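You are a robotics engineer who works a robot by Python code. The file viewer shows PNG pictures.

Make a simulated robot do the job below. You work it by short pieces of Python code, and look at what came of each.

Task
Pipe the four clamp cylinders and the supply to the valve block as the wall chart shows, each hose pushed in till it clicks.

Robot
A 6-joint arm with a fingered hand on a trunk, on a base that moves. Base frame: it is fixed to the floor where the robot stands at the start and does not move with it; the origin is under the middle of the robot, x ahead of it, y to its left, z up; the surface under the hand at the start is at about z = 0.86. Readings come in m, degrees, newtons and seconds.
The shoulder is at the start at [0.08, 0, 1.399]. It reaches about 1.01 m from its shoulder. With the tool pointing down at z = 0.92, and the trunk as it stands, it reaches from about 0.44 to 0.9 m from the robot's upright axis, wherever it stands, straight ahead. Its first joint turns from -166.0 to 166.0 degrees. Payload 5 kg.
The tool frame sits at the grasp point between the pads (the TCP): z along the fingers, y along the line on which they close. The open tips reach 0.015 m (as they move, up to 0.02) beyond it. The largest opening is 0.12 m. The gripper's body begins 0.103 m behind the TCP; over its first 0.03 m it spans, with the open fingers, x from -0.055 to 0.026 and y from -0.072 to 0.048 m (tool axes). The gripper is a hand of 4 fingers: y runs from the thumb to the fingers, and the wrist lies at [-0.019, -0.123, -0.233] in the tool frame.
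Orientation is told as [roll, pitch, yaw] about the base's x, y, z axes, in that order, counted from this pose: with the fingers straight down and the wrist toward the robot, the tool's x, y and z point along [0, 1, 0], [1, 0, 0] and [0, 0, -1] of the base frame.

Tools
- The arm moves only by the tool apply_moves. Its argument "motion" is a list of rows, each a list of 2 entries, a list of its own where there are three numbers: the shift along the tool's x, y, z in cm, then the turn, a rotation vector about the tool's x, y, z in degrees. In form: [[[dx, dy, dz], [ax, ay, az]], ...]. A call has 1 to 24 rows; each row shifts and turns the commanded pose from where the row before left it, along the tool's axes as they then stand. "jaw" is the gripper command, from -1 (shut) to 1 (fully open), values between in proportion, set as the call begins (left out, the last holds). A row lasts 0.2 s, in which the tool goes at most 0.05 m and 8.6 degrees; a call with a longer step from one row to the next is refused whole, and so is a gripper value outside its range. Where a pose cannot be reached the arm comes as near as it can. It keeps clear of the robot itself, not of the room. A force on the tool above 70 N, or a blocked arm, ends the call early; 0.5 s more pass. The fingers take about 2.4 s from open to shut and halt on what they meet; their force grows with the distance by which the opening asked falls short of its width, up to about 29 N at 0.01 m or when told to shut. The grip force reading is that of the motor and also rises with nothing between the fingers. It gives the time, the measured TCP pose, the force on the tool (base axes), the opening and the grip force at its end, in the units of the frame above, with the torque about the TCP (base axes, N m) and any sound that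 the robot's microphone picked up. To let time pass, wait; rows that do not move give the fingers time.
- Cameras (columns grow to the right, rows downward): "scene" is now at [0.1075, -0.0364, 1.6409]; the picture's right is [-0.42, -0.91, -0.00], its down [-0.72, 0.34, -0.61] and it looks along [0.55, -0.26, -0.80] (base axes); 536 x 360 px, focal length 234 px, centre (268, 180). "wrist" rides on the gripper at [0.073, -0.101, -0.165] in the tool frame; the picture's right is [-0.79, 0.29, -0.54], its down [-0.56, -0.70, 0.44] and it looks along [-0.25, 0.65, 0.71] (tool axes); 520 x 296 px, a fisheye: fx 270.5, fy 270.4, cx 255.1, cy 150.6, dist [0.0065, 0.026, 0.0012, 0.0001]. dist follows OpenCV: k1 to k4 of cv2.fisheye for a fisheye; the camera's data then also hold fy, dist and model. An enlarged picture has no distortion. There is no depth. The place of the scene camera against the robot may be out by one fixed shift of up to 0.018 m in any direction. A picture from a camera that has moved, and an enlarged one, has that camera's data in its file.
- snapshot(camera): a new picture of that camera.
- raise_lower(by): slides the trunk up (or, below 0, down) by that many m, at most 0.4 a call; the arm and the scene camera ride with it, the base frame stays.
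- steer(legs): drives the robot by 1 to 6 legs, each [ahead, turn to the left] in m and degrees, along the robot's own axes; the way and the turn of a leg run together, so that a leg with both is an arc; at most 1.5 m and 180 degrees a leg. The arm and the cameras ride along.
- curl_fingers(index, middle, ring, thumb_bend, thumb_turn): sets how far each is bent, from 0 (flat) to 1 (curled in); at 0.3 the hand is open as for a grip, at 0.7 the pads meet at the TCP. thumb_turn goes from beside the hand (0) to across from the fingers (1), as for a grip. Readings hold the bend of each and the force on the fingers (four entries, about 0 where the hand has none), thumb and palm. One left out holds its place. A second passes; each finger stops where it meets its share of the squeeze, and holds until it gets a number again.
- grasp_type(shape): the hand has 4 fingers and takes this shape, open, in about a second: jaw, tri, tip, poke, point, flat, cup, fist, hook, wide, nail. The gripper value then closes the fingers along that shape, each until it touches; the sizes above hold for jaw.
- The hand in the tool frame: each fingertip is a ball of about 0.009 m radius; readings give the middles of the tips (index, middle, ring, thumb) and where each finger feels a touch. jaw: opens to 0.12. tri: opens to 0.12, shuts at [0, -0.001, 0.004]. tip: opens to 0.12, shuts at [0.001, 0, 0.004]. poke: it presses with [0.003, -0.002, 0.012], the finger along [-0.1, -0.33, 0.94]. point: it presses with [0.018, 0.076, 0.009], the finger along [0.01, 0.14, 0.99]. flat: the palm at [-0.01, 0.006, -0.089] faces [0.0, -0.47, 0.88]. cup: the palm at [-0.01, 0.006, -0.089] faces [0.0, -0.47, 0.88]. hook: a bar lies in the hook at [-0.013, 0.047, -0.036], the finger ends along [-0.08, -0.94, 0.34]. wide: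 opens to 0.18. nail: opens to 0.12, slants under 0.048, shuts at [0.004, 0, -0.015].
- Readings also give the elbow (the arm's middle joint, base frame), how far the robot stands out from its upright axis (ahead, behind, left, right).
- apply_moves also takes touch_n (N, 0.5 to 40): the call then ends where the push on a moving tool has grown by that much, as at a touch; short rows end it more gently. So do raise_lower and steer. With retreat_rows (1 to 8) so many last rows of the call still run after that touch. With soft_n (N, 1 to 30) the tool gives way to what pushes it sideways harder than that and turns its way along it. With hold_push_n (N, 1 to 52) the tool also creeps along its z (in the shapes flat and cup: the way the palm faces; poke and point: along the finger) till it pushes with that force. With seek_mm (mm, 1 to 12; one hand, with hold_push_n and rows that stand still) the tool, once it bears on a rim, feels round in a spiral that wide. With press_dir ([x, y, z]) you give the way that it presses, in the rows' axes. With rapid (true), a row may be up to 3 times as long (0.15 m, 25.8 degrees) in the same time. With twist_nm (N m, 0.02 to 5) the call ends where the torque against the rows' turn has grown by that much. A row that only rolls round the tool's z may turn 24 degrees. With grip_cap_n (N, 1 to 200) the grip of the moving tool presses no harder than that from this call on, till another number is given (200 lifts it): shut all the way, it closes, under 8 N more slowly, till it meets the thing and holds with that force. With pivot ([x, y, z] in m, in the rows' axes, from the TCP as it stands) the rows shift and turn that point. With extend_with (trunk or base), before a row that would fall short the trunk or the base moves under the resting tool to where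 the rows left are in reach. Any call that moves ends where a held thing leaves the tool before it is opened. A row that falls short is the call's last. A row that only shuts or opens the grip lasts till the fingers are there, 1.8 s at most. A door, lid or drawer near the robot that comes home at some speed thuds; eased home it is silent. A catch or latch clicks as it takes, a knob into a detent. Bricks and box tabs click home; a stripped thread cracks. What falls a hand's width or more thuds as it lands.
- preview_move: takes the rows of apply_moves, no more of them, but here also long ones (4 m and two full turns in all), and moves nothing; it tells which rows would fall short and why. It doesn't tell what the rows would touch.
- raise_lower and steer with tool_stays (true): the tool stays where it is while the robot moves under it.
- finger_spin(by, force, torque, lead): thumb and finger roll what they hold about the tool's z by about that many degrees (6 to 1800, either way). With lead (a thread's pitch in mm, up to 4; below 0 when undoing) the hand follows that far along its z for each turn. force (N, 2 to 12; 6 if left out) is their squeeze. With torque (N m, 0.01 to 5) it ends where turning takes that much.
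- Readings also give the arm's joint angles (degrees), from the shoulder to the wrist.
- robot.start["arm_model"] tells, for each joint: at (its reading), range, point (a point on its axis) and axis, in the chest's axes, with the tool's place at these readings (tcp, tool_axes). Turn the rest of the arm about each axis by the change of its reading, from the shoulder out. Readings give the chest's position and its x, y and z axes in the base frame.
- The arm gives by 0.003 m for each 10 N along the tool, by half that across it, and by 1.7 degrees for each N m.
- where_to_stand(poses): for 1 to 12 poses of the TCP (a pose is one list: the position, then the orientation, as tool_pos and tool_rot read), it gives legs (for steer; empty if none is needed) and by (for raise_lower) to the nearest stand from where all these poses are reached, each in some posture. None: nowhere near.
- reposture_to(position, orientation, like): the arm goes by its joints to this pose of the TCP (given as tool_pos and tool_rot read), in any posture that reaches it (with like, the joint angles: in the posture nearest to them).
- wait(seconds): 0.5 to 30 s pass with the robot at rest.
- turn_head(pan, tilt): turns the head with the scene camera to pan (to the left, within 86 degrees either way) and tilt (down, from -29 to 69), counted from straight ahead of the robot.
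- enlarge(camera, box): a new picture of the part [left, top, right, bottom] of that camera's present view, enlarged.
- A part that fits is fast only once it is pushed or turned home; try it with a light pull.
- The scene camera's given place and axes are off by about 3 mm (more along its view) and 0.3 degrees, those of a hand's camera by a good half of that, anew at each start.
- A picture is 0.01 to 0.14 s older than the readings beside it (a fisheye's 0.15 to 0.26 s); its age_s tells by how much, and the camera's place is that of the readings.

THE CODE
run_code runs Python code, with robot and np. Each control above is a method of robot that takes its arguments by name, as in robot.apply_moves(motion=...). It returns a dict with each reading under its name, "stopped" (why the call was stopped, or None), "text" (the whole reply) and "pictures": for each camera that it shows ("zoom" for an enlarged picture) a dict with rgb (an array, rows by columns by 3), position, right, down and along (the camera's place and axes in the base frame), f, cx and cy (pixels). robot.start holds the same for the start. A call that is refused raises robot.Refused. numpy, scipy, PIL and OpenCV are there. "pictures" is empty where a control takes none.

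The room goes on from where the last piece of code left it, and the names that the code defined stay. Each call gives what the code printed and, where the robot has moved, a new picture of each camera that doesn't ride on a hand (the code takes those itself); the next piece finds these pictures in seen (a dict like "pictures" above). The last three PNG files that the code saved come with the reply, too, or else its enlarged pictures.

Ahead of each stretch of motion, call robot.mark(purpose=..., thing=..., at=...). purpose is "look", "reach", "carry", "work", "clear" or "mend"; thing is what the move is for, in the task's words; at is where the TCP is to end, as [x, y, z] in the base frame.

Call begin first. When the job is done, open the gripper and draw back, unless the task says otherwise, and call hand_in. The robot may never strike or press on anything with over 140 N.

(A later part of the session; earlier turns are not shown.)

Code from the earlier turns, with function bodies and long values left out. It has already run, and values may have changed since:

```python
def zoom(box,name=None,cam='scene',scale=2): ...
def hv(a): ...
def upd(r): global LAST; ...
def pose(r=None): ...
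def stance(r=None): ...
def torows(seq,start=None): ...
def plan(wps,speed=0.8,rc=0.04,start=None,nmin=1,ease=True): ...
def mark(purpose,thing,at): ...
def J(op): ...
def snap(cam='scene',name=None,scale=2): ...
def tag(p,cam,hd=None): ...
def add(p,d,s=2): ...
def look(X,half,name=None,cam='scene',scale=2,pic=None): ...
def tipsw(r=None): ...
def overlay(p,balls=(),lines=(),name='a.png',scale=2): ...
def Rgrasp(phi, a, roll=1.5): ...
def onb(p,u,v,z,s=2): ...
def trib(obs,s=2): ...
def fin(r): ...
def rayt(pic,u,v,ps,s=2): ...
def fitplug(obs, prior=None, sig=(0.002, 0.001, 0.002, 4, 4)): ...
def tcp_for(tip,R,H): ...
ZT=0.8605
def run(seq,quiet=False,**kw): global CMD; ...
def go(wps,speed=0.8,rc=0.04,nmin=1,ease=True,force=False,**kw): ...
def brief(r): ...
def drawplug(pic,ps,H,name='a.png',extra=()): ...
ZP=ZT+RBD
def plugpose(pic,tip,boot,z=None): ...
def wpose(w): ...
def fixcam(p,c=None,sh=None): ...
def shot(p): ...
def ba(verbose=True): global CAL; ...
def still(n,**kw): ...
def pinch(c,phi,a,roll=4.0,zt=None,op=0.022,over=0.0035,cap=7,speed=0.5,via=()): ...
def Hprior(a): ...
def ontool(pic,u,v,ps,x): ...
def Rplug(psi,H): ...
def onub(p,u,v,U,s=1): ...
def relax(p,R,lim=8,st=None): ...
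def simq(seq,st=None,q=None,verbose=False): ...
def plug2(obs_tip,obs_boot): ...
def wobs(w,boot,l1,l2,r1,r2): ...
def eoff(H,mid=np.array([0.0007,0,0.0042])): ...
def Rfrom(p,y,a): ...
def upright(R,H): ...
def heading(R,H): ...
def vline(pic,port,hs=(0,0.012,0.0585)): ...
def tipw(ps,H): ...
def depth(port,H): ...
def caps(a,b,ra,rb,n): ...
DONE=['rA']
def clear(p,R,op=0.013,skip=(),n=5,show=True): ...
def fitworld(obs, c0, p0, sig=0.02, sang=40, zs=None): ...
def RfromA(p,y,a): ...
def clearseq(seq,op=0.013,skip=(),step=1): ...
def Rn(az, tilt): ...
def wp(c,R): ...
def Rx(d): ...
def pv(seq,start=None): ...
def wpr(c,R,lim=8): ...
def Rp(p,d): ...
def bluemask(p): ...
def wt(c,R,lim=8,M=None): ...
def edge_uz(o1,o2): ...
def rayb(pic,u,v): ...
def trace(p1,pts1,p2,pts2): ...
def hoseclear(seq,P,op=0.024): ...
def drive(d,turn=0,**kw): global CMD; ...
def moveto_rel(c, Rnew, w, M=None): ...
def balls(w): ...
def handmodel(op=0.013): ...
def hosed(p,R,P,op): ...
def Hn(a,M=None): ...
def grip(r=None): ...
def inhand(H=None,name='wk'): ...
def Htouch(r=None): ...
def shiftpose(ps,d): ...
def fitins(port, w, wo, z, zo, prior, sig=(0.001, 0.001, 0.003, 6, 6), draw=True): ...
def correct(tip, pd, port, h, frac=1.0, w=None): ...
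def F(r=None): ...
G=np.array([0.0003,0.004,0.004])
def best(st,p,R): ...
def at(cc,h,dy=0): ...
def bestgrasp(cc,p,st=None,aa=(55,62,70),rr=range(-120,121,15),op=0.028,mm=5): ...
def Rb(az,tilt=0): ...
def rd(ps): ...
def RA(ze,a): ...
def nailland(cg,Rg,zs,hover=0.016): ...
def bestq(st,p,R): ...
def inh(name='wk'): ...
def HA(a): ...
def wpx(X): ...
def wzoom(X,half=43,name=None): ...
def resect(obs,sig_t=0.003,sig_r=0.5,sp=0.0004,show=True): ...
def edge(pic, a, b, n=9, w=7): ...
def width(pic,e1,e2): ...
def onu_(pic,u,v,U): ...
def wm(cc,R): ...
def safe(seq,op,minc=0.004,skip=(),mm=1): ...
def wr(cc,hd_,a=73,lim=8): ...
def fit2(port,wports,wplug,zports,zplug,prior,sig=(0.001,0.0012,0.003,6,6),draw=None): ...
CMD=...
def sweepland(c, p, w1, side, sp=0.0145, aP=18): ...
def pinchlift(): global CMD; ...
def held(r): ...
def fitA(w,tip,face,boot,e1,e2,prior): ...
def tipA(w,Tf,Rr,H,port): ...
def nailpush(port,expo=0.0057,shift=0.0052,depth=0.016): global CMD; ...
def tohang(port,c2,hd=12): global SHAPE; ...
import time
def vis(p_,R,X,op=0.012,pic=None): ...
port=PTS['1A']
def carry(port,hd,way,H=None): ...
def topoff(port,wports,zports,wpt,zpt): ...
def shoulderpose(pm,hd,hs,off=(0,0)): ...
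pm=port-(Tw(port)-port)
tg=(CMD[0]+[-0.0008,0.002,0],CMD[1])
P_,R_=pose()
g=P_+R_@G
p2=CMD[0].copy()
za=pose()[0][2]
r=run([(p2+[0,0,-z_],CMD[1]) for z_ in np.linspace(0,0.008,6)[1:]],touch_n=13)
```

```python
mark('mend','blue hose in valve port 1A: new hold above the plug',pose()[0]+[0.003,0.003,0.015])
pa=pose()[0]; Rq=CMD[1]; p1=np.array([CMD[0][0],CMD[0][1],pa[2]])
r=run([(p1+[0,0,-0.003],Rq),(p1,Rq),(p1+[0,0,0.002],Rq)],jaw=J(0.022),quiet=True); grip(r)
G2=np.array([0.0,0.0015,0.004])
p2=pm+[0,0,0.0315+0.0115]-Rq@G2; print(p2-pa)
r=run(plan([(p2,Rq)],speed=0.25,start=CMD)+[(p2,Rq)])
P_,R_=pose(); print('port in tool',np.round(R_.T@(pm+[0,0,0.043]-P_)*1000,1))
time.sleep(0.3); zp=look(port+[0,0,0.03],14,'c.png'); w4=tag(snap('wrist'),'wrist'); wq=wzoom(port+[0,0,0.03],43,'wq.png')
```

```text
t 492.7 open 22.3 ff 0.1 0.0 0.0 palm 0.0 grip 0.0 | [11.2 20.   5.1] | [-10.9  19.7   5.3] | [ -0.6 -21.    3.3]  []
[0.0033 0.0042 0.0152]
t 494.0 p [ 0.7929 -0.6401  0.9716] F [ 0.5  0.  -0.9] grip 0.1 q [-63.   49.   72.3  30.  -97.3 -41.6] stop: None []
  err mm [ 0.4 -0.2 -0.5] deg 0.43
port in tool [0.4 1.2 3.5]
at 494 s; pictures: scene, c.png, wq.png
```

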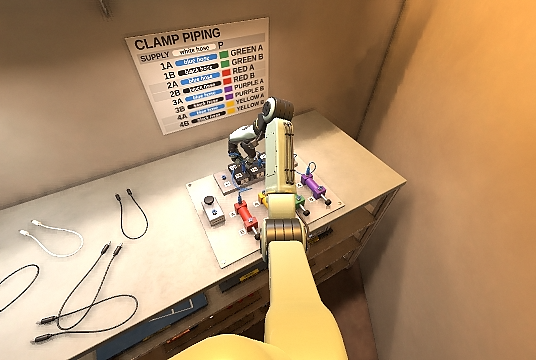

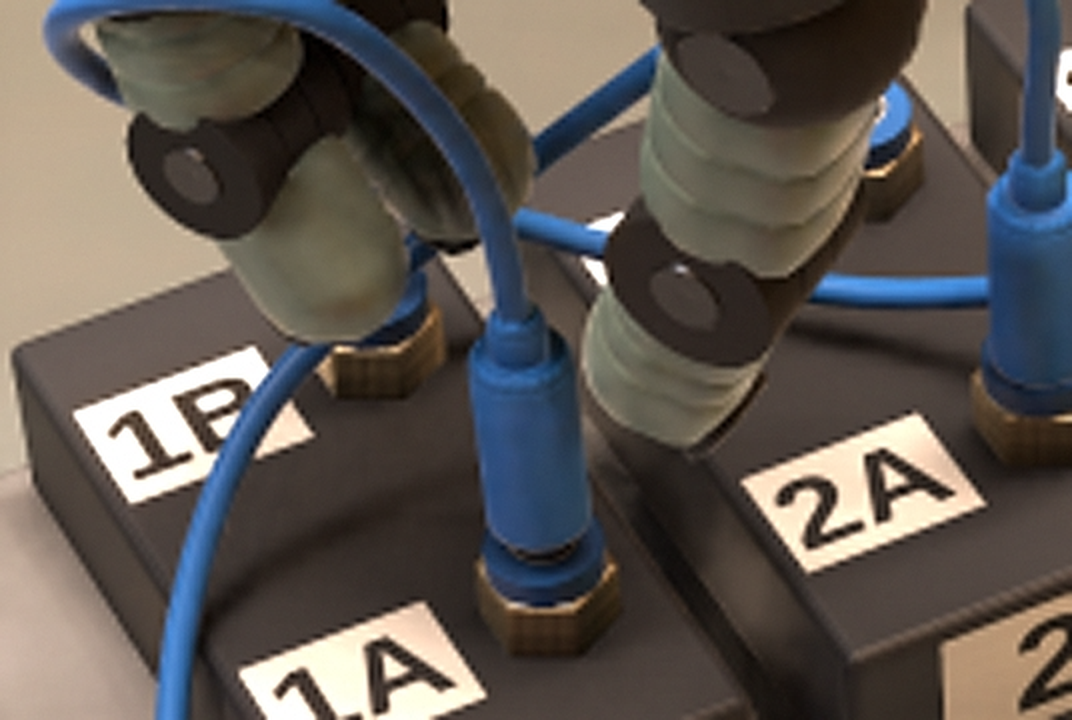

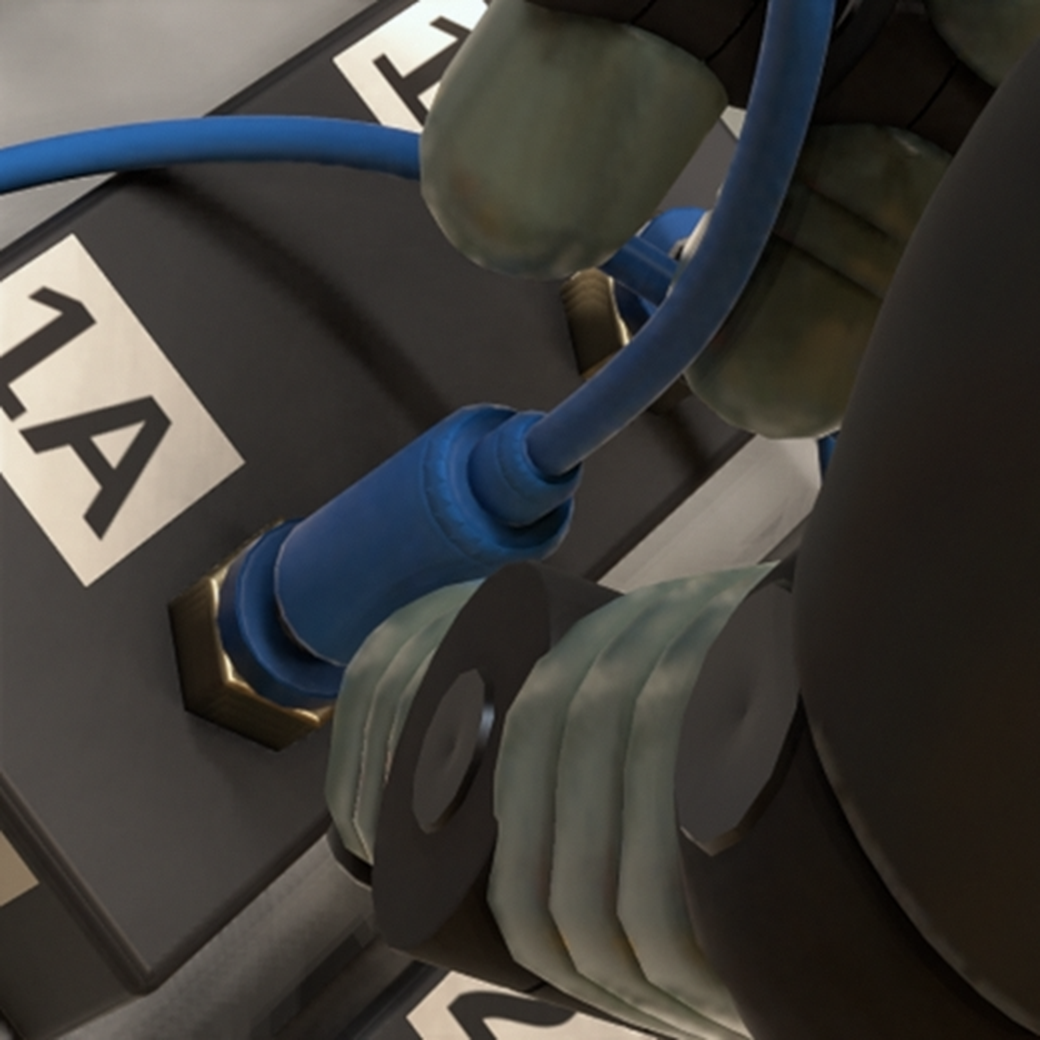

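```python
mark('work','blue hose into valve port 1A',CMD[0]+[0,0,-0.015])
r=run([CMD]*4,jaw=-1,grip_cap_n=5,quiet=True); grip(r)
p2=CMD[0].copy(); za=pose()[0][2]; yy=CMD[1][:,1]
r=run([(p2+[0,0,-z_]+yy*z_*0.05,CMD[1]) for z_ in np.linspace(0,0.02,10)[1:]],touch_n=24); grip(r); print(F(r),'descended',za-pose()[0][2])
time.sleep(0.2); zp=look(port+[0,0,0.03],14,'c.png')
```

```text
t 495.9 open 0.1 ff 0.1 0.0 0.0 palm 0.0 grip 4.9 | [11.7  4.3  4.1] | [-10.7   0.5   4.3] | [ 1.  -4.9  4.8]  []
t 498.1 p [ 0.7925 -0.6402  0.9657] F [-4.8 -1.2 19.4] grip 4.6 q [-62.9  48.6  71.3  30.  -95.7 -42.5] stop: None []
  err mm [-0.9 -0.8 13.6] deg 0.49
  t 498.1 open 0.1 ff 0.0 0.1 20.8 palm 0.0 grip 4.6 | [11.  4.  5.] | [-10.7   0.5   4.3] | [ 0.2 -3.8  3.7] d [-0.5  3.8  4.5]  []
[-4.8 -1.2 19.4] descended 0.007499999999999951
at 498 s; pictures: scene, c.png
```

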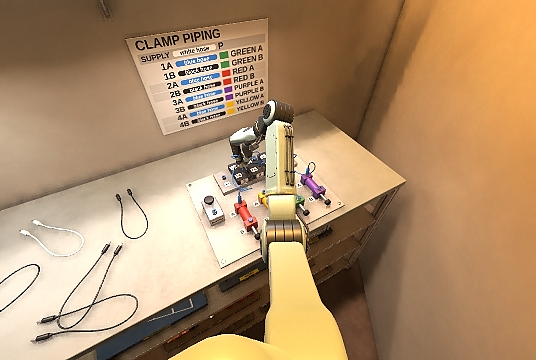

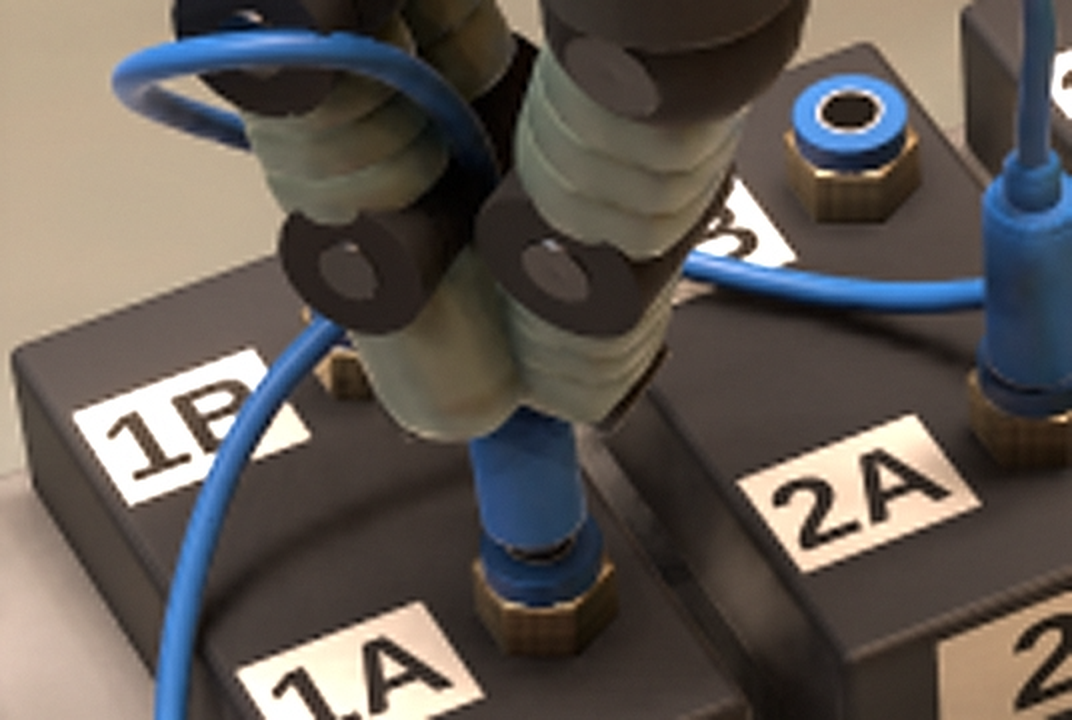

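```python
p2=CMD[0].copy(); za=pose()[0][2]; yh=np.array([0.96,0.27,0])
r=run([(p2-yh*a_+[0,0,-z_],CMD[1]) for a_,z_ in ((0.0008,0.0),(0.0016,0.0005),(0.0022,0.001),(0.0024,0.002),(0.0024,0.003))],touch_n=10); grip(r); print(F(r),'descended',za-pose()[0][2])
time.sleep(0.2); zp=look(port+[0,0,0.03],14,'c.png')
```

```text
t 499.5 p [ 0.7913 -0.6418  0.9604] F [-3.5 -1.9 17.5] grip 4.6 q [-62.8  48.   71.8  30.  -95.6 -42.7] stop: None [('heard', 'snap')]
  err mm [ 0.2 -1.7 11.3] deg 0.60
  t 499.5 open 0.1 ff 3.2 0.1 18.0 palm 0.0 grip 4.6 | [11.   2.8  5.4] d [-4.8 -0.1  2.6] | [-10.8   3.2   5.2] | [ 0.2 -3.8  3.7] d [-0.1  4.7  4.3]  [('heard', 'snap')]
[-3.5 -1.9 17.5] descended 0.005299999999999971
at 500 s; pictures: scene, c.png
```

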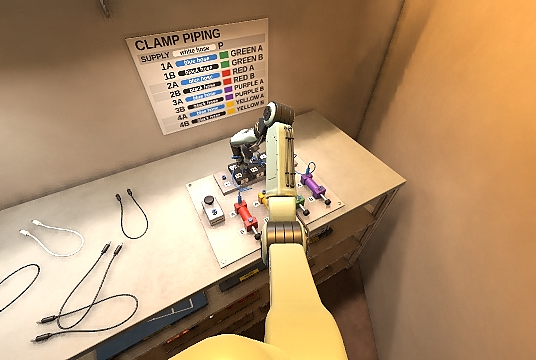

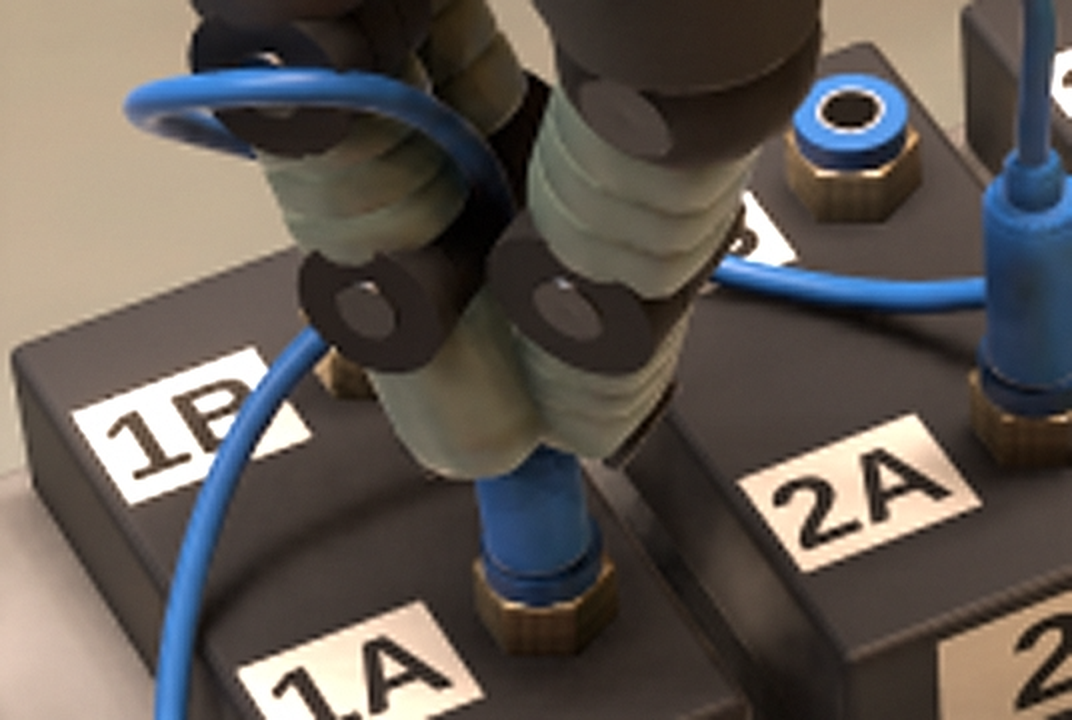

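```python
DONE.append('1A')
pa=pose()[0]; Rq=CMD[1]; p1=np.array([CMD[0][0],CMD[0][1],pa[2]])
mark('clear','blue hose in valve port 1A',p1+[0,0,0.1])
r=run([(p1+[0,0,-0.004],Rq),(p1+[0,0,0.003],Rq),(p1+[0,0,0.008],Rq)],jaw=J(0.024),quiet=True); grip(r)
seq=plan([(p1+[0,0,0.05],Rq),relax(p1+[-0.012,0,0.10],Rq)],speed=0.5,start=CMD); safe(seq,0.024,minc=0.002,skip=(('*','1Aplug'),))
r=run(seq); z1=look(np.array([0.76,-0.68,0.97]),60,'a.png')
```

```text
t 500.6 open 23.3 ff 0.1 0.0 0.0 palm 0.0 grip 0.0 | [11.6 20.5  4.7] | [-10.6  21.    4.8] | [  0.2 -21.9   4.7]  []
{'n': 6, 'margin': 8.0, 'err': 0.0, 'step': 2.5, 'elbowz': 1.068, 'wristz': 1.293, 'wall': 0.419, 'q': array([ -62.4,   54.1,   78.4,   31.6, -107. ,  -36.6])}
  min clearance 40 mm mtip-1Bfit at row 0 of 6
t 502.7 p [ 0.7788 -0.6422  1.0614] F [-0.2  0.5 -0.6] grip 0.0 q [ -62.3   54.6   77.6   31.5 -106.9  -36.5] stop: None []
  err mm [-0.3 -2.1  1. ] deg 0.32
at 503 s; pictures: scene, a.png
```

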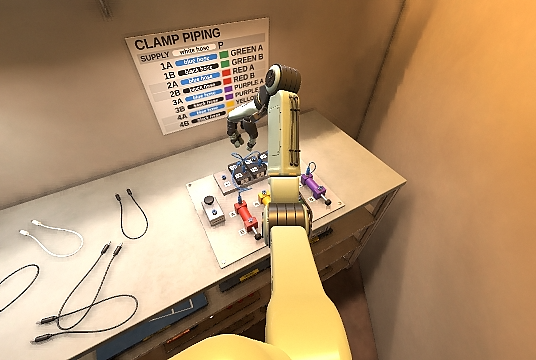

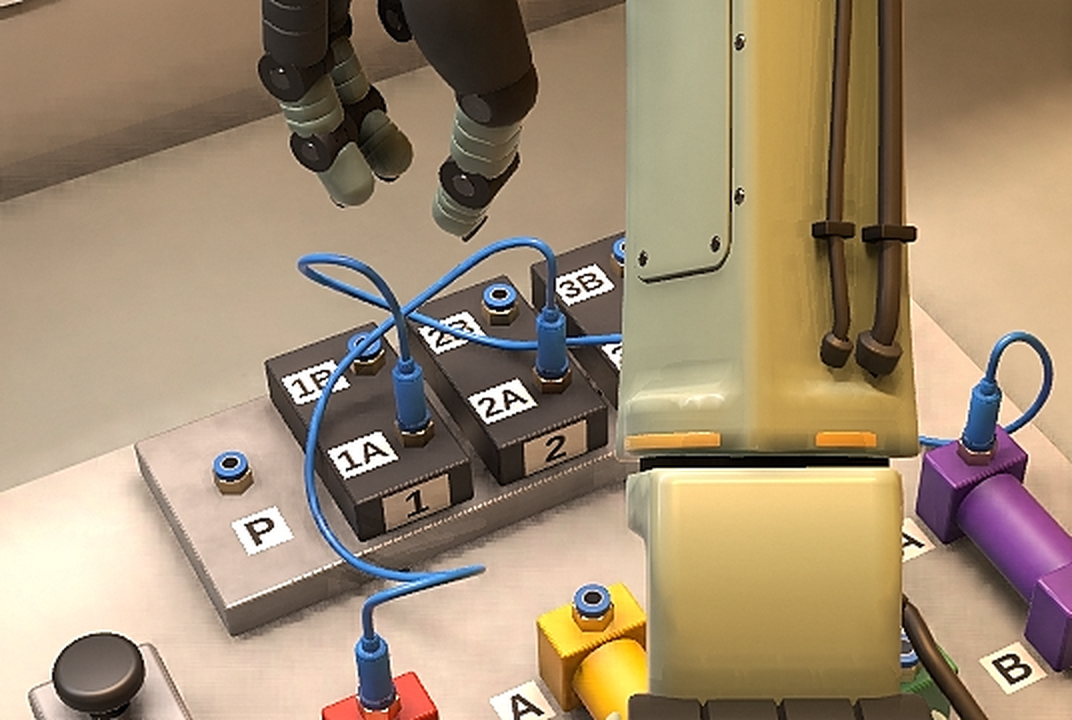

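```python
def reachscan(c,R,us=(0.13,),zs=(1.15,1.2,1.25,1.3),hd=-91):
    out=[]
    for z in zs:
        b=[]
        for dv in np.arange(-0.3,0.7,0.05):
            st=(us[0],c[1]+dv,hd,z); q=best(st,*wp(np.array([c[0],c[1],ZP+0.02]),R))
            if q: b.append((q[0],round(dv,2),q[1][2]))
        out.append((z,max(b) if b else None,len(b)))
    return out
for nm,c,ph in (('b1',(0.948,0.211),-75),('w',(0.948,0.099),40),('k2',(0.955,-0.19),14)):
    print(nm,'A',reachscan(c,Rn(ph,-18),us=(0.14,)))
    print(nm,'A0',reachscan(c,Rn(ph,-5),us=(0.14,)))
    print(nm,'B',reachscan(c,Rn(ph+180,0),us=(0.14,)))
```

```text
b1 A [(1.15, None, 0), (1.2, None, 0), (1.25, None, 0), (1.3, None, 0)]
b1 A0 [(1.15, None, 0), (1.2, None, 0), (1.25, None, 0), (1.3, None, 0)]
b1 B [(1.15, (42, np.float64(-0.15), np.float64(44.0)), 10), (1.2, (44, np.float64(-0.1), np.float64(47.0)), 10), (1.25, (46, np.float64(0.05), np.float64(48.0)), 10), (1.3, (40, np.float64(0.05), np.float64(42.0)), 8)]
w A [(1.15, (42, np.float64(0.35), np.float64(52.0)), 14), (1.2, (47, np.float64(0.35), np.float64(49.0)), 13), (1.25, (49, np.float64(0.3), np.float64(51.0)), 12), (1.3, (51, np.float64(0.2), np.float64(54.0)), 11)]
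w A0 [(1.15, (37, np.float64(0.35), np.float64(39.0)), 11), (1.2, (41, np.float64(0.3), np.float64(43.0)), 11), (1.25, (41, np.float64(0.25), np.float64(43.0)), 9), (1.3, (39, np.float64(0.15), np.float64(41.0)), 7)]
w B [(1.15, None, 0), (1.2, None, 0), (1.25, None, 0), (1.3, None, 0)]
k2 A [(1.15, (39, np.float64(0.35), np.float64(42.0)), 10), (1.2, (40, np.float64(0.3), np.float64(45.0)), 10), (1.25, (41, np.float64(0.25), np.float64(43.0)), 8), (1.3, (35, np.float64(0.2), np.float64(37.0)), 6)]
k2 A0 [(1.15, (20, np.float64(0.2), np.float64(22.0)), 3), (1.2, None, 0), (1.25, None, 0), (1.3, None, 0)]
k2 B [(1.15, None, 0), (1.2, None, 0), (1.25, None, 0), (1.3, None, 0)]
at 503 s; pictures: none, as the robot has not moved
```

```python
def mg(st,c,R,h=0.02):
    q=best(st,*wp(np.array([c[0],c[1],ZP+h]),R)); return q[0] if q else -99
for zc in (1.25,1.3):
  for vb in (0.25,0.3,0.35,0.4,0.45,0.5):
    st=(0.135,vb,-91,zc); m0=mg(st,(0.928,0.206),Rn(105,-18)); out=[]
    for u in (0.76,0.80,0.84):
        for v in (0.16,0.22,0.28):
            for az in (135,145,155,165):
                m1=min(mg(st,(u,v),Rn(az,-18)),mg(st,(u,v),Rn(az-180,-18)),mg(st,(u,v),Rn(az-195,-18)))
                if m1>8: out.append((m1,u,v,az))
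    print(zc,vb,m0,sorted(out,reverse=True)[:6])
```

```text
1.25 0.25 41 []
1.25 0.3 36 []
1.25 0.35 28 []
1.25 0.4 -99 []
1.25 0.45 -99 []
1.25 0.5 -99 []
1.3 0.25 32 []
1.3 0.3 25 []
1.3 0.35 -99 []
1.3 0.4 -99 []
1.3 0.45 -99 []
1.3 0.5 -99 []
at 503 s; pictures: none, as the robot has not moved
```

```python
for u in (0.74,0.78,0.82):
    print('u',u)
    for az in (-45,-35,-25,-15,0):
        print('  A',az,[mg((0.135,dv,-91,1.3),(u,0),Rn(az,-18)) for dv in (0,0.1,0.2,0.3,0.4,0.5)],' B',az+180,[mg((0.135,dv,-91,1.3),(u,0),Rn(az+180,-18)) for dv in (-0.2,-0.1,0,0.1,0.2,0.3,0.4)])
```

```text
u 0.74
  A -45 [-99, -99, -99, 1, 9, 19]  B 135 [28, 22, 17, 13, 11, 14, -99]
  A -35 [-99, -99, -99, 5, 13, 22]  B 145 [25, 19, 13, 10, 9, 15, -99]
  A -25 [-99, -99, 3, 10, 17, 26]  B 155 [23, 16, 10, 7, 7, -99, -99]
  A -15 [-99, 2, 8, 14, 22, 30]  B 165 [20, 13, 7, 5, 7, -99, -99]
  A 0 [5, 10, 15, 21, 28, 36]  B 180 [20, 10, 5, 4, -99, -99, -99]
u 0.78
  A -45 [-99, -99, 0, 6, 15, -99]  B 135 [33, 26, 21, 18, 18, -99, -99]
  A -35 [-99, -99, 3, 9, 17, 28]  B 145 [30, 23, 18, 15, 17, -99, -99]
  A -25 [-99, 2, 7, 13, 21, 30]  B 155 [29, 21, 16, 14, -99, -99, -99]
  A -15 [3, 6, 11, 17, 25, 34]  B 165 [23, 20, 15, 16, -99, -99, -99]
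  A 0 [9, 13, 18, 24, 31, 39]  B 180 [-99, -99, -99, -99, -99, -99, -99]
u 0.82
  A -45 [-99, -99, 9, 15, -99, -99]  B 135 [38, 31, 27, 24, 22, -99, -99]
  A -35 [-99, 6, 9, 15, 24, -99]  B 145 [35, 30, 25, 25, -99, -99, -99]
  A -25 [7, 7, 11, 17, 26, 27]  B 155 [-99, 21, 16, -99, -99, -99, -99]
  A -15 [9, 11, 15, 21, 29, 40]  B 165 [-99, -99, -99, -99, -99, -99, -99]
  A 0 [14, 17, 21, 27, 35, 44]  B 180 [-99, -99, -99, -99, -99, -99, -99]
at 503 s; pictures: none, as the robot has not moved
```

```python
mark('reach','last blue hose',[0.928,0.206,0.89])
st=stance(); tp=relax([0.79,st[1]-0.27,1.10],Rn(108,-10)); seq=plan([tp],speed=0.6); safe(seq,0.03,minc=0.02)
r=run(seq); upd(robot.grasp_type(shape='nail')); SHAPE='nail'
r=drive(-0.61,0.8)
upd(robot.turn_head(pan=80,tilt=45))
z0=look(np.array([0.85,0.15,ZP]),110,'a.png'); z1=look(np.array([0.945,0.21,ZP]),22,'b.png')
```

```text
{'n': 4, 'margin': 7.7, 'err': 0.0, 'step': 5.6, 'elbowz': 1.095, 'wristz': 1.321, 'wall': 0.43, 'q': array([ -64. ,   55.6,   81. ,   34. , -107.2,  -22.1])}
  min clearance 91 mm mtip-1Aplug at row 0 of 4
t 503.9 p [ 0.7909 -0.6059  1.1002] F [-0.4  0.6  0.3] grip 0.0 q [ -64.1   56.    80.2   33.7 -107.   -22.2] stop: None []
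  err mm [ 0.9 -0.8  0.2] deg 0.24
  stance [  0.135   0.274 -90.547   1.3  ] None t 508.6
at 510 s; pictures: scene, a.png, b.png
```

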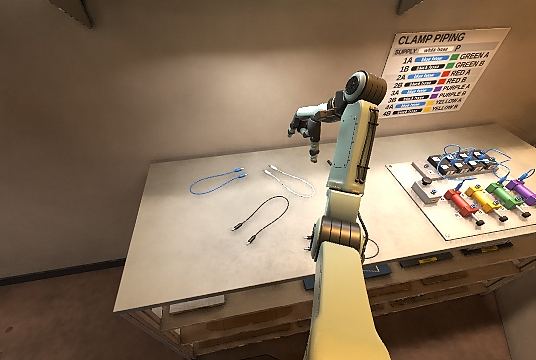

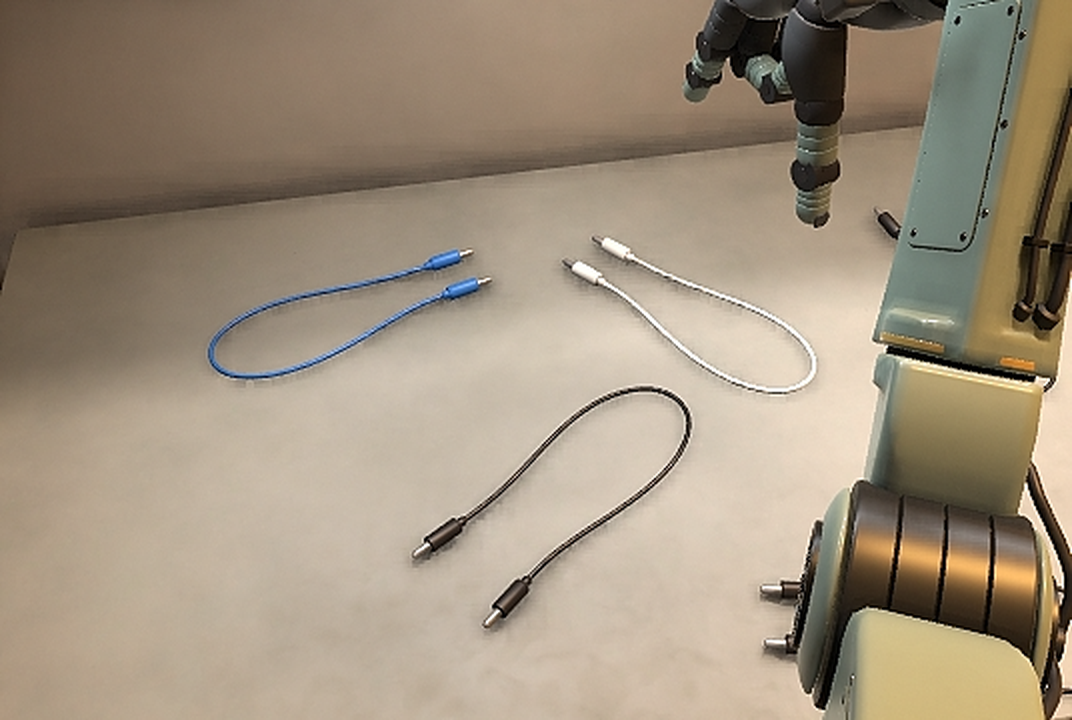

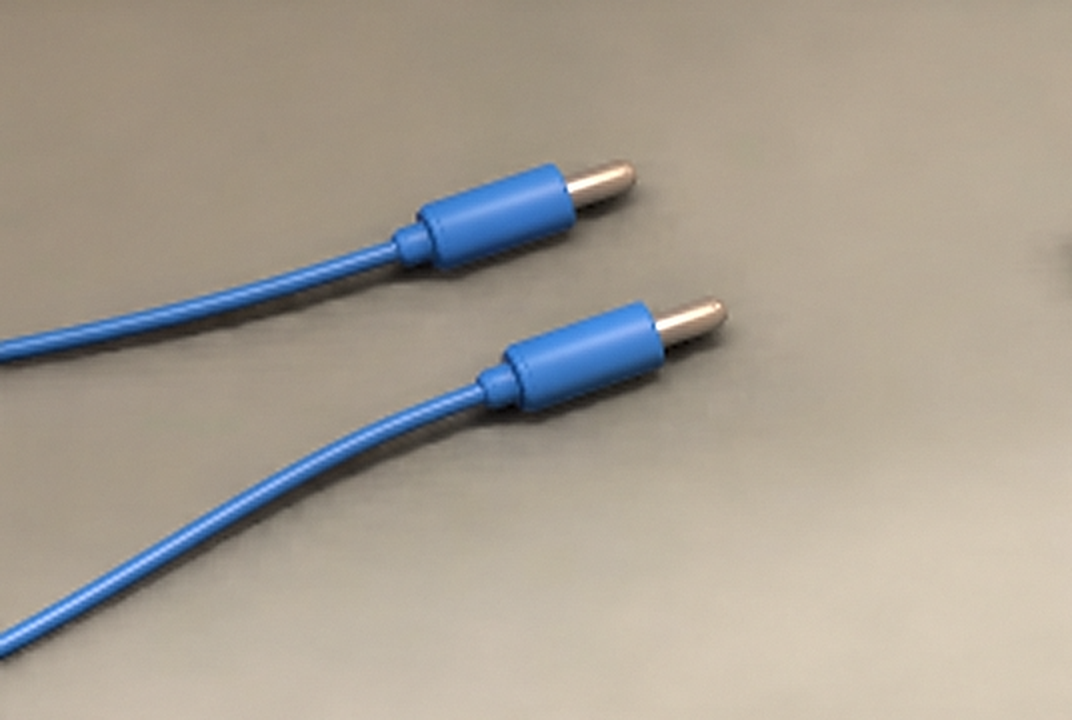

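```python
c,phi=plugpose(z1,(727,309),(480,391)); ct,pt_=plugpose(z1,(636,172),(395,249)); print(np.linalg.norm(c-ct))
Rg=Rn(phi+180,-18); cg=c
W=[wp(cg+[-0.01,-0.02,0.09],Rg),wp(cg+[0,0,0.024],Rg)]
seq=plan(W,speed=0.6); safe(seq,0.022,minc=0.004)
mark('reach','plug of the last blue hose',cg)
r=run(seq+[seq[-1]]*max(1,11-len(seq)),jaw=J(0.022)); fin(r); time.sleep(0.3)
w1=tag(zoom([185,140,325,280],'w1.png',cam='wrist'),'wrist')
```

```text
plug [0.945  0.2022 0.8665] phi -74.4 len 0.0470
plug [0.9842 0.2138 0.8665] phi -74.6 len 0.0467
0.04094161546133697
{'n': 14, 'margin': -0.8, 'err': 0.0057, 'step': 23.7, 'elbowz': 1.092, 'wristz': 1.316, 'wall': 0.262, 'q': array([-81.8,  62.9,  24.2,  32.1, -60.8, -27.2])}
  min clearance 20 mm ttip-table at row 13 of 14
Traceback (most recent call last):
  File "code267", line 5, in <module>
    seq=plan(W,speed=0.6); safe(seq,0.022,minc=0.004)
                           ~~~~^^^^^^^^^^^^^^^^^^^^^^
  File "code211", line 4, in safe
    assert s_['margin']>=mm and s_['err']<0.002 and d>=minc and s_['elbowz']>0.95, 'unsafe path'
           ^^^^^^^^^^^^^^^^^^^^^^^^^^^^^^^^^^^^^^^^^^^^^^^^^^^^^^^^^^^^^^^^^^^^^^
AssertionError: unsafe path
at 510 s; pictures: none, as the robot has not moved
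```

```python
st=stance()
for zc in (1.3,1.25,1.2,1.15):
    print(zc,[(round(dv,2),mg((st[0],c[1]+dv,st[2],zc),c,Rg,0.0),mg((st[0],c[1]+dv,st[2],zc),c,Rg,0.09)) for dv in (0.072,0.03,0,-0.05,-0.1)])
simq(seq,verbose=True)
```

```text
1.3 [(0.07, -99, 29), (0.03, -99, 33), (0, -99, 35), (-0.05, -99, 36), (-0.1, -99, 34)]
1.25 [(0.07, 17, 36), (0.03, 25, 39), (0, 28, 40), (-0.05, 28, 41), (-0.1, 26, 39)]
1.2 [(0.07, 31, 35), (0.03, 35, 35), (0, 36, 36), (-0.05, 37, 37), (-0.1, 35, 39)]
1.15 [(0.07, 36, 32), (0.03, 39, 31), (0, 40, 32), (-0.05, 41, 33), (-0.1, 40, 35)]
[0.807 0.016 1.095] [ -65.   56.   79.   33. -106.  -22.] 0.0
[0.819 0.031 1.081] [ -66.   55.   78.   33. -104.  -22.] 0.0
[0.833 0.049 1.064] [ -68.   55.   75.   32. -101.  -21.] 0.0
[0.846 0.067 1.048] [-70.  55.  72.  31. -98. -21.] 0.0
[0.86  0.085 1.032] [-72.  55.  69.  31. -95. -21.] 0.0
[0.874 0.103 1.015] [-73.  55.  65.  30. -92. -20.] 0.0
[0.888 0.121 0.999] [-75.  55.  61.  30. -88. -20.] 0.0
[0.901 0.138 0.982] [-76.  56.  56.  30. -84. -20.] 0.0
[0.915 0.156 0.966] [-78.  58.  50.  30. -80. -21.] 0.0
[0.928 0.173 0.948] [-79.  60.  43.  30. -75. -22.] 0.0
[0.938 0.188 0.927] [-80.  62.  34.  31. -70. -24.] 0.0
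[0.942 0.196 0.901] [-81.  64.  25.  32. -63. -27.] 0.0
[0.945 0.202 0.881] [-82.  74.   1.  37. -51. -36.] 0.0023
[0.946 0.204 0.874] [-82.  63.  24.  32. -61. -27.] 0.0057
at 510 s; pictures: none, as the robot has not moved
```

```python
mark('reach','plug of the last blue hose',cg)
upd(robot.raise_lower(by=-0.08)); CMD=pose(); print(stance())
W=[wp(cg+[-0.01,-0.02,0.08],Rg),wp(cg+[0,0,0.024],Rg)]
seq=plan(W,speed=0.6); safe(seq,0.022,minc=0.004)
r=run(seq+[seq[-1]]*max(1,11-len(seq)),jaw=J(0.022)); fin(r); time.sleep(0.3)
w1=tag(zoom([185,140,325,280],'w1.png',cam='wrist'),'wrist')
```

```text
(np.float64(0.1354817882597942), np.float64(0.27455166189613256), np.float64(-90.55483543286331), np.float64(1.2206))
{'n': 12, 'margin': 8.7, 'err': 0.0, 'step': 6.9, 'elbowz': 1.024, 'wristz': 1.239, 'wall': 0.258, 'q': array([-81.8,  64.4,  33.8,  30.1, -70.5, -21.4])}
  min clearance 20 mm ttip-table at row 11 of 12
t 514.8 p [0.9463 0.2036 0.8722] F [ 0.4 -0.4 -0.2] grip 0.1 q [-81.8  64.2  33.9  30.1 -70.3 -21.4] stop: None []
  err mm [-0.2 -0.7 -2. ] deg 0.16
  tips [0.0037, 0.0213, -0.0152] [0.0031, -0.022, -0.0166] ff [0.0, 0.0, 0.1, 0.1, 0.0, 0.0] touch None open 0.0226 grip 0.1 F [ 0.4 -0.4 -0.2] z 0.8878 0.889 t 514.8 None []
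at 515 s; pictures: scene, w1.png
```

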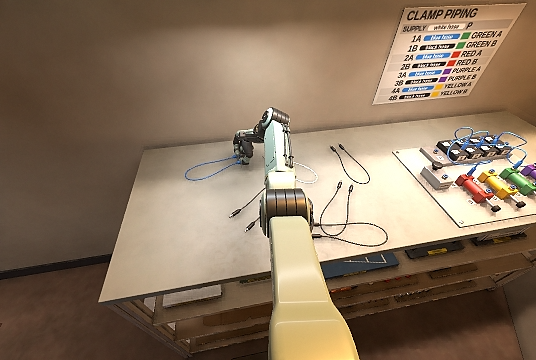

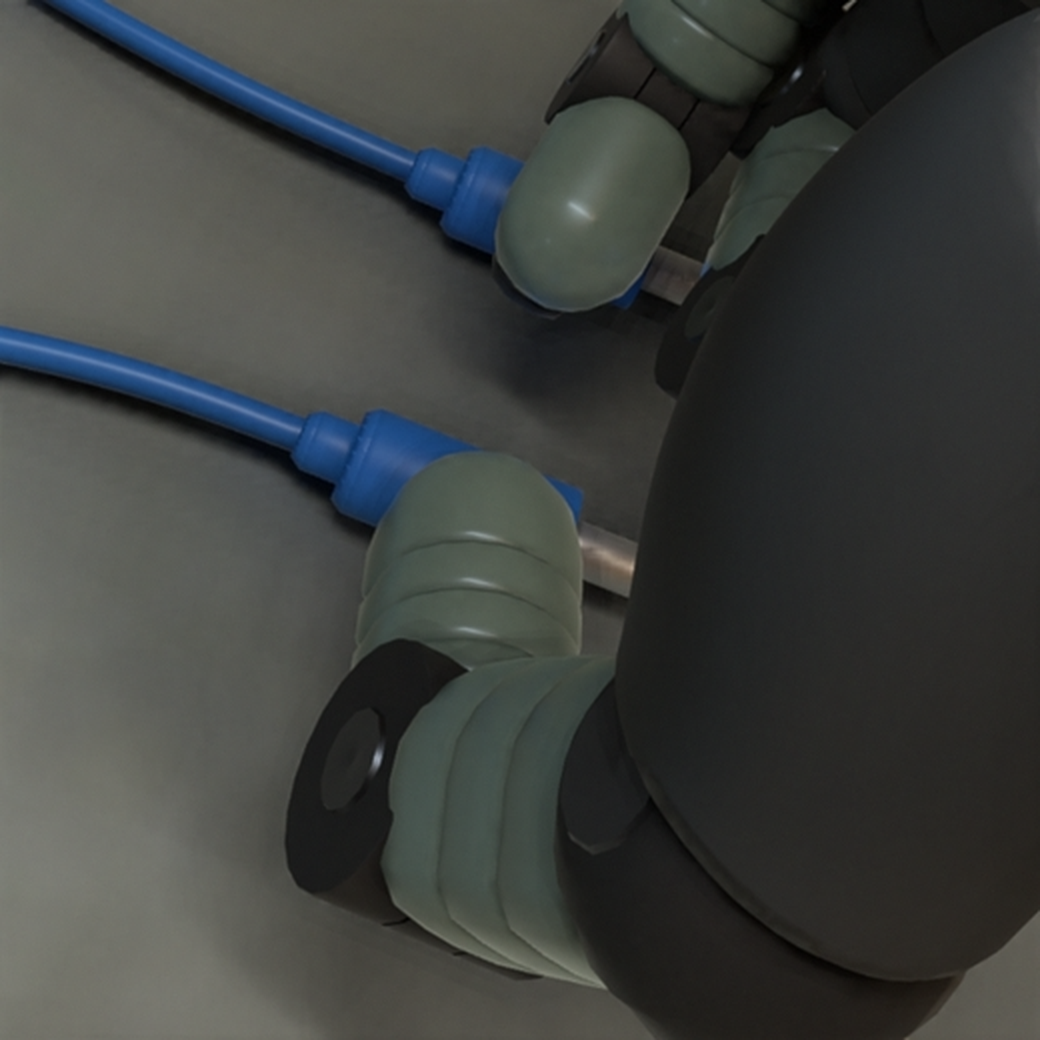

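```python
obs=[(w1,'pt',304,438,0.0),(w1,'pt',567,542,0.032)]+[(w1,'sil',*q,0.0061) for q in ((385,412),(470,451),(578,489),(340,512),(375,526))]
c2_,p2_=fitworld(obs,c,hv(phi),sig=0.004,sang=5,zs=[(0.006,ZP,.0006),(0.032,ZP,.0006)])
print(c2_-c)
```

```text
C [0.9418 0.203  0.8664] p [ 0.2858 -0.9583  0.0068] az -73.4 el 0.4 sd mm [0.9 0.8 0.4] deg [1.5 1.3] maxres 2.6
[-0.0032  0.0008 -0.0001]
at 515 s; pictures: none, as the robot has not moved
```

```python
c=c2_; p=p2_
r=sweepland(c,-p,w1,-1)
if r['stopped'] and 'force on the tool changed' in r['stopped']:
    r=pinchlift(); print(held(r))
time.sleep(0.2); w=inh('wk')
```

```text
tips [0.0034, 0.0203, -0.0149] [0.0031, -0.022, -0.0166] ff [4.9, 0.0, 0.1, 0.0, 0.0, 0.0] touch [[-0.0016, 0.0424, -0.0152], None, None, None] open 0.0223 grip 0.0 F [-0.5 -0.4  4.1] z 0.8761 0.8773 t 516.3 None []
  tips [0.0039, 0.0207, -0.0154] [0.0031, -0.022, -0.0166] ff [0.0, 0.0, 0.0, 0.0, 0.0, 0.1] touch None open 0.0227 grip 0.0 F [-0.2 -0.7 -0.3] z 0.8728 0.8734 t 517.5 stopped in row 3: the force on the tool changed by as much as was asked; the commanded pose now lies on the row's line, as far along as the tool got []
  tips [0.0069, 0.009, -0.0142] [0.0035, -0.0148, -0.017] ff [5.6, 0.1, 0.0, 0.1, 6.9, 0.0] touch [[0.0013, 0.0031, -0.0089], None, None, [0.0019, -0.0076, -0.0121]] open 0.0042 grip 6.3 F [-0.3  0.2  3. ] z 0.8721 0.8736 t 520.0 None []
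  t 521.1 open 3.5 ff 8.3 0.0 9.2 palm 0.0 grip 9.2 | [  5.6  10.5 -14.1] d [-3.8 -7.7  6.1] | [  3.5 -14.8 -17. ] d [-2.4  7.8  6.4]  []
True
at 521 s; pictures: scene, wk.png
```

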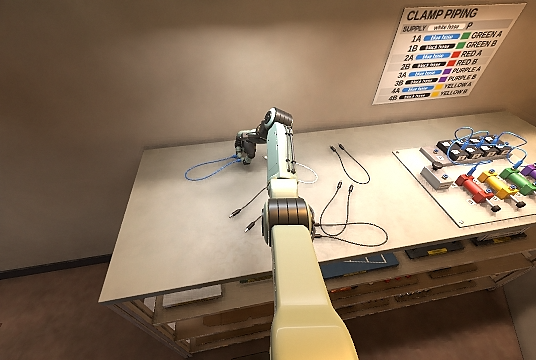

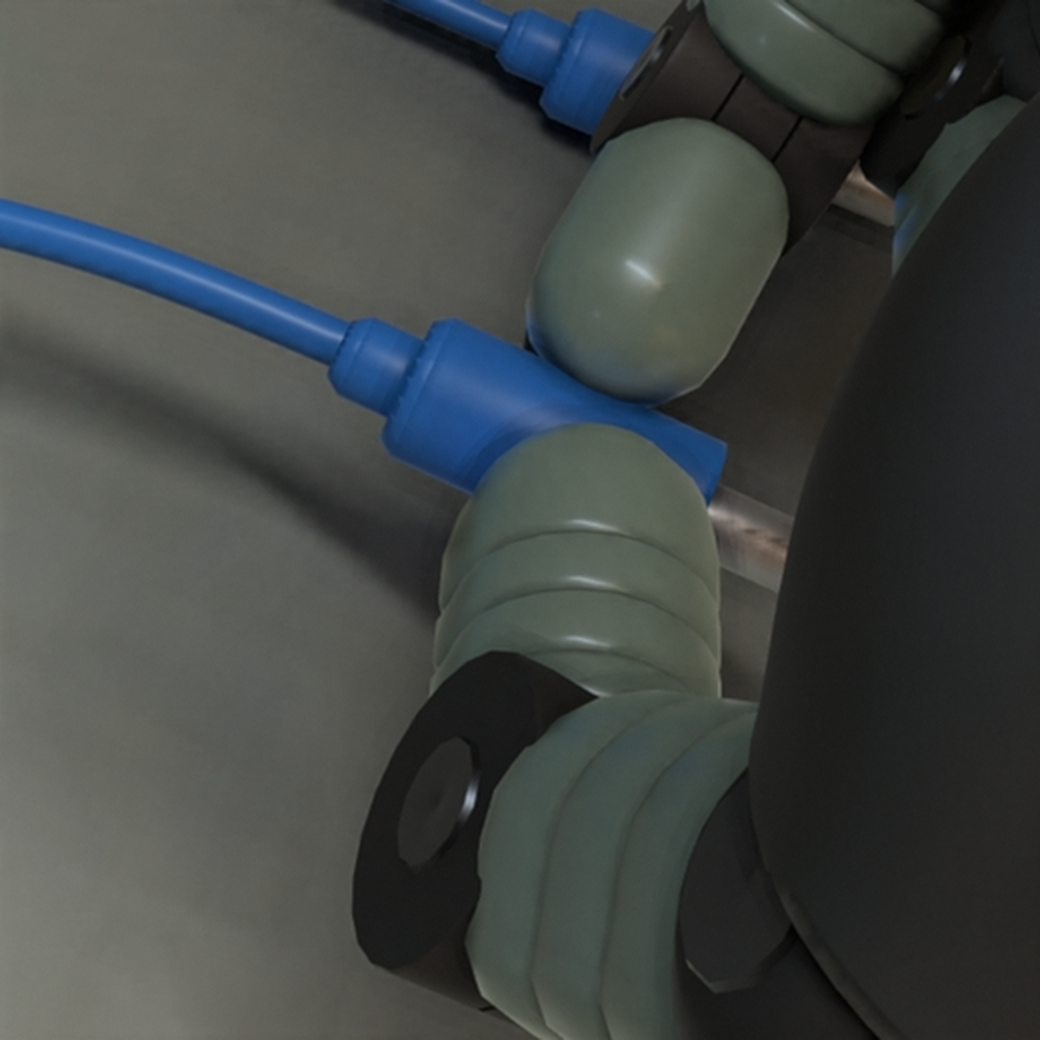

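```python
Rl=Rn(148,-18); cl=np.array([0.812,0.268,ZP])
W=[wp([0.915,0.215,0.93],Rn(115,-18)),wp([0.83,0.27,0.955],Rn(135,-18)),wp([0.775,0.295,0.935],Rl),wp([0.80,0.276,0.895],Rl),wp([cl[0],cl[1],ZT+0.019],Rl)]
seq=plan(W,speed=0.55,rc=0.03); safe(seq,0.004,minc=0.004)
mark('carry','last blue hose: turn its plug on the bench',W[-1][0])
r=run(seq); grip(r); assert held(r)
r=run([(CMD[0]+[0,0,-0.0018*k],CMD[1]) for k in range(1,6)],touch_n=2.5,quiet=True); fin(r)
time.sleep(0.2); w=inh('wk'); z0=look(np.array([0.85,0.28,ZP]),70,'a.png')
```

```text
{'n': 13, 'margin': 7.6, 'err': 0.0, 'step': 6.1, 'elbowz': 0.998, 'wristz': 1.151, 'wall': 0.268, 'q': array([ -84.2,   54.9,   51.8,   41.3, -100.5,  -48.1])}
  min clearance 9 mm ttip-table at row 12 of 13
t 524.1 p [0.812  0.2711 0.8632] F [-0.5 -0.2 -0.6] grip 8.7 q [ -84.3   55.2   50.9   41.5 -100.3  -48.1] stop: None []
  err mm [ 0.3  0.5 -0. ] deg 0.50
  t 524.1 open 3.4 ff 8.2 0.1 9.2 palm 0.0 grip 8.7 | [  5.6  10.5 -14.1] d [-3.9 -8.   6.5] | [  3.5 -14.8 -17. ] d [-2.2  6.9  8.8]  []
  tips [0.0058, 0.0088, -0.0143] [0.0029, -0.0143, -0.0161] ff [7.6, 0.0, 0.0, 0.0, 9.1, 0.0] touch [[0.0022, 0.0033, -0.0079], None, None, [0.0018, -0.0084, -0.0099]] open 0.0034 grip 9.4 F [ 0.3 -0.4  1.3] z 0.8739 0.8747 t 525.7 stopped in row 5: the force on the tool changed by as much as was asked; the commanded pose now lies on the row's line, as far along as the tool got []
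at 526 s; pictures: scene, wk.png, a.png
```

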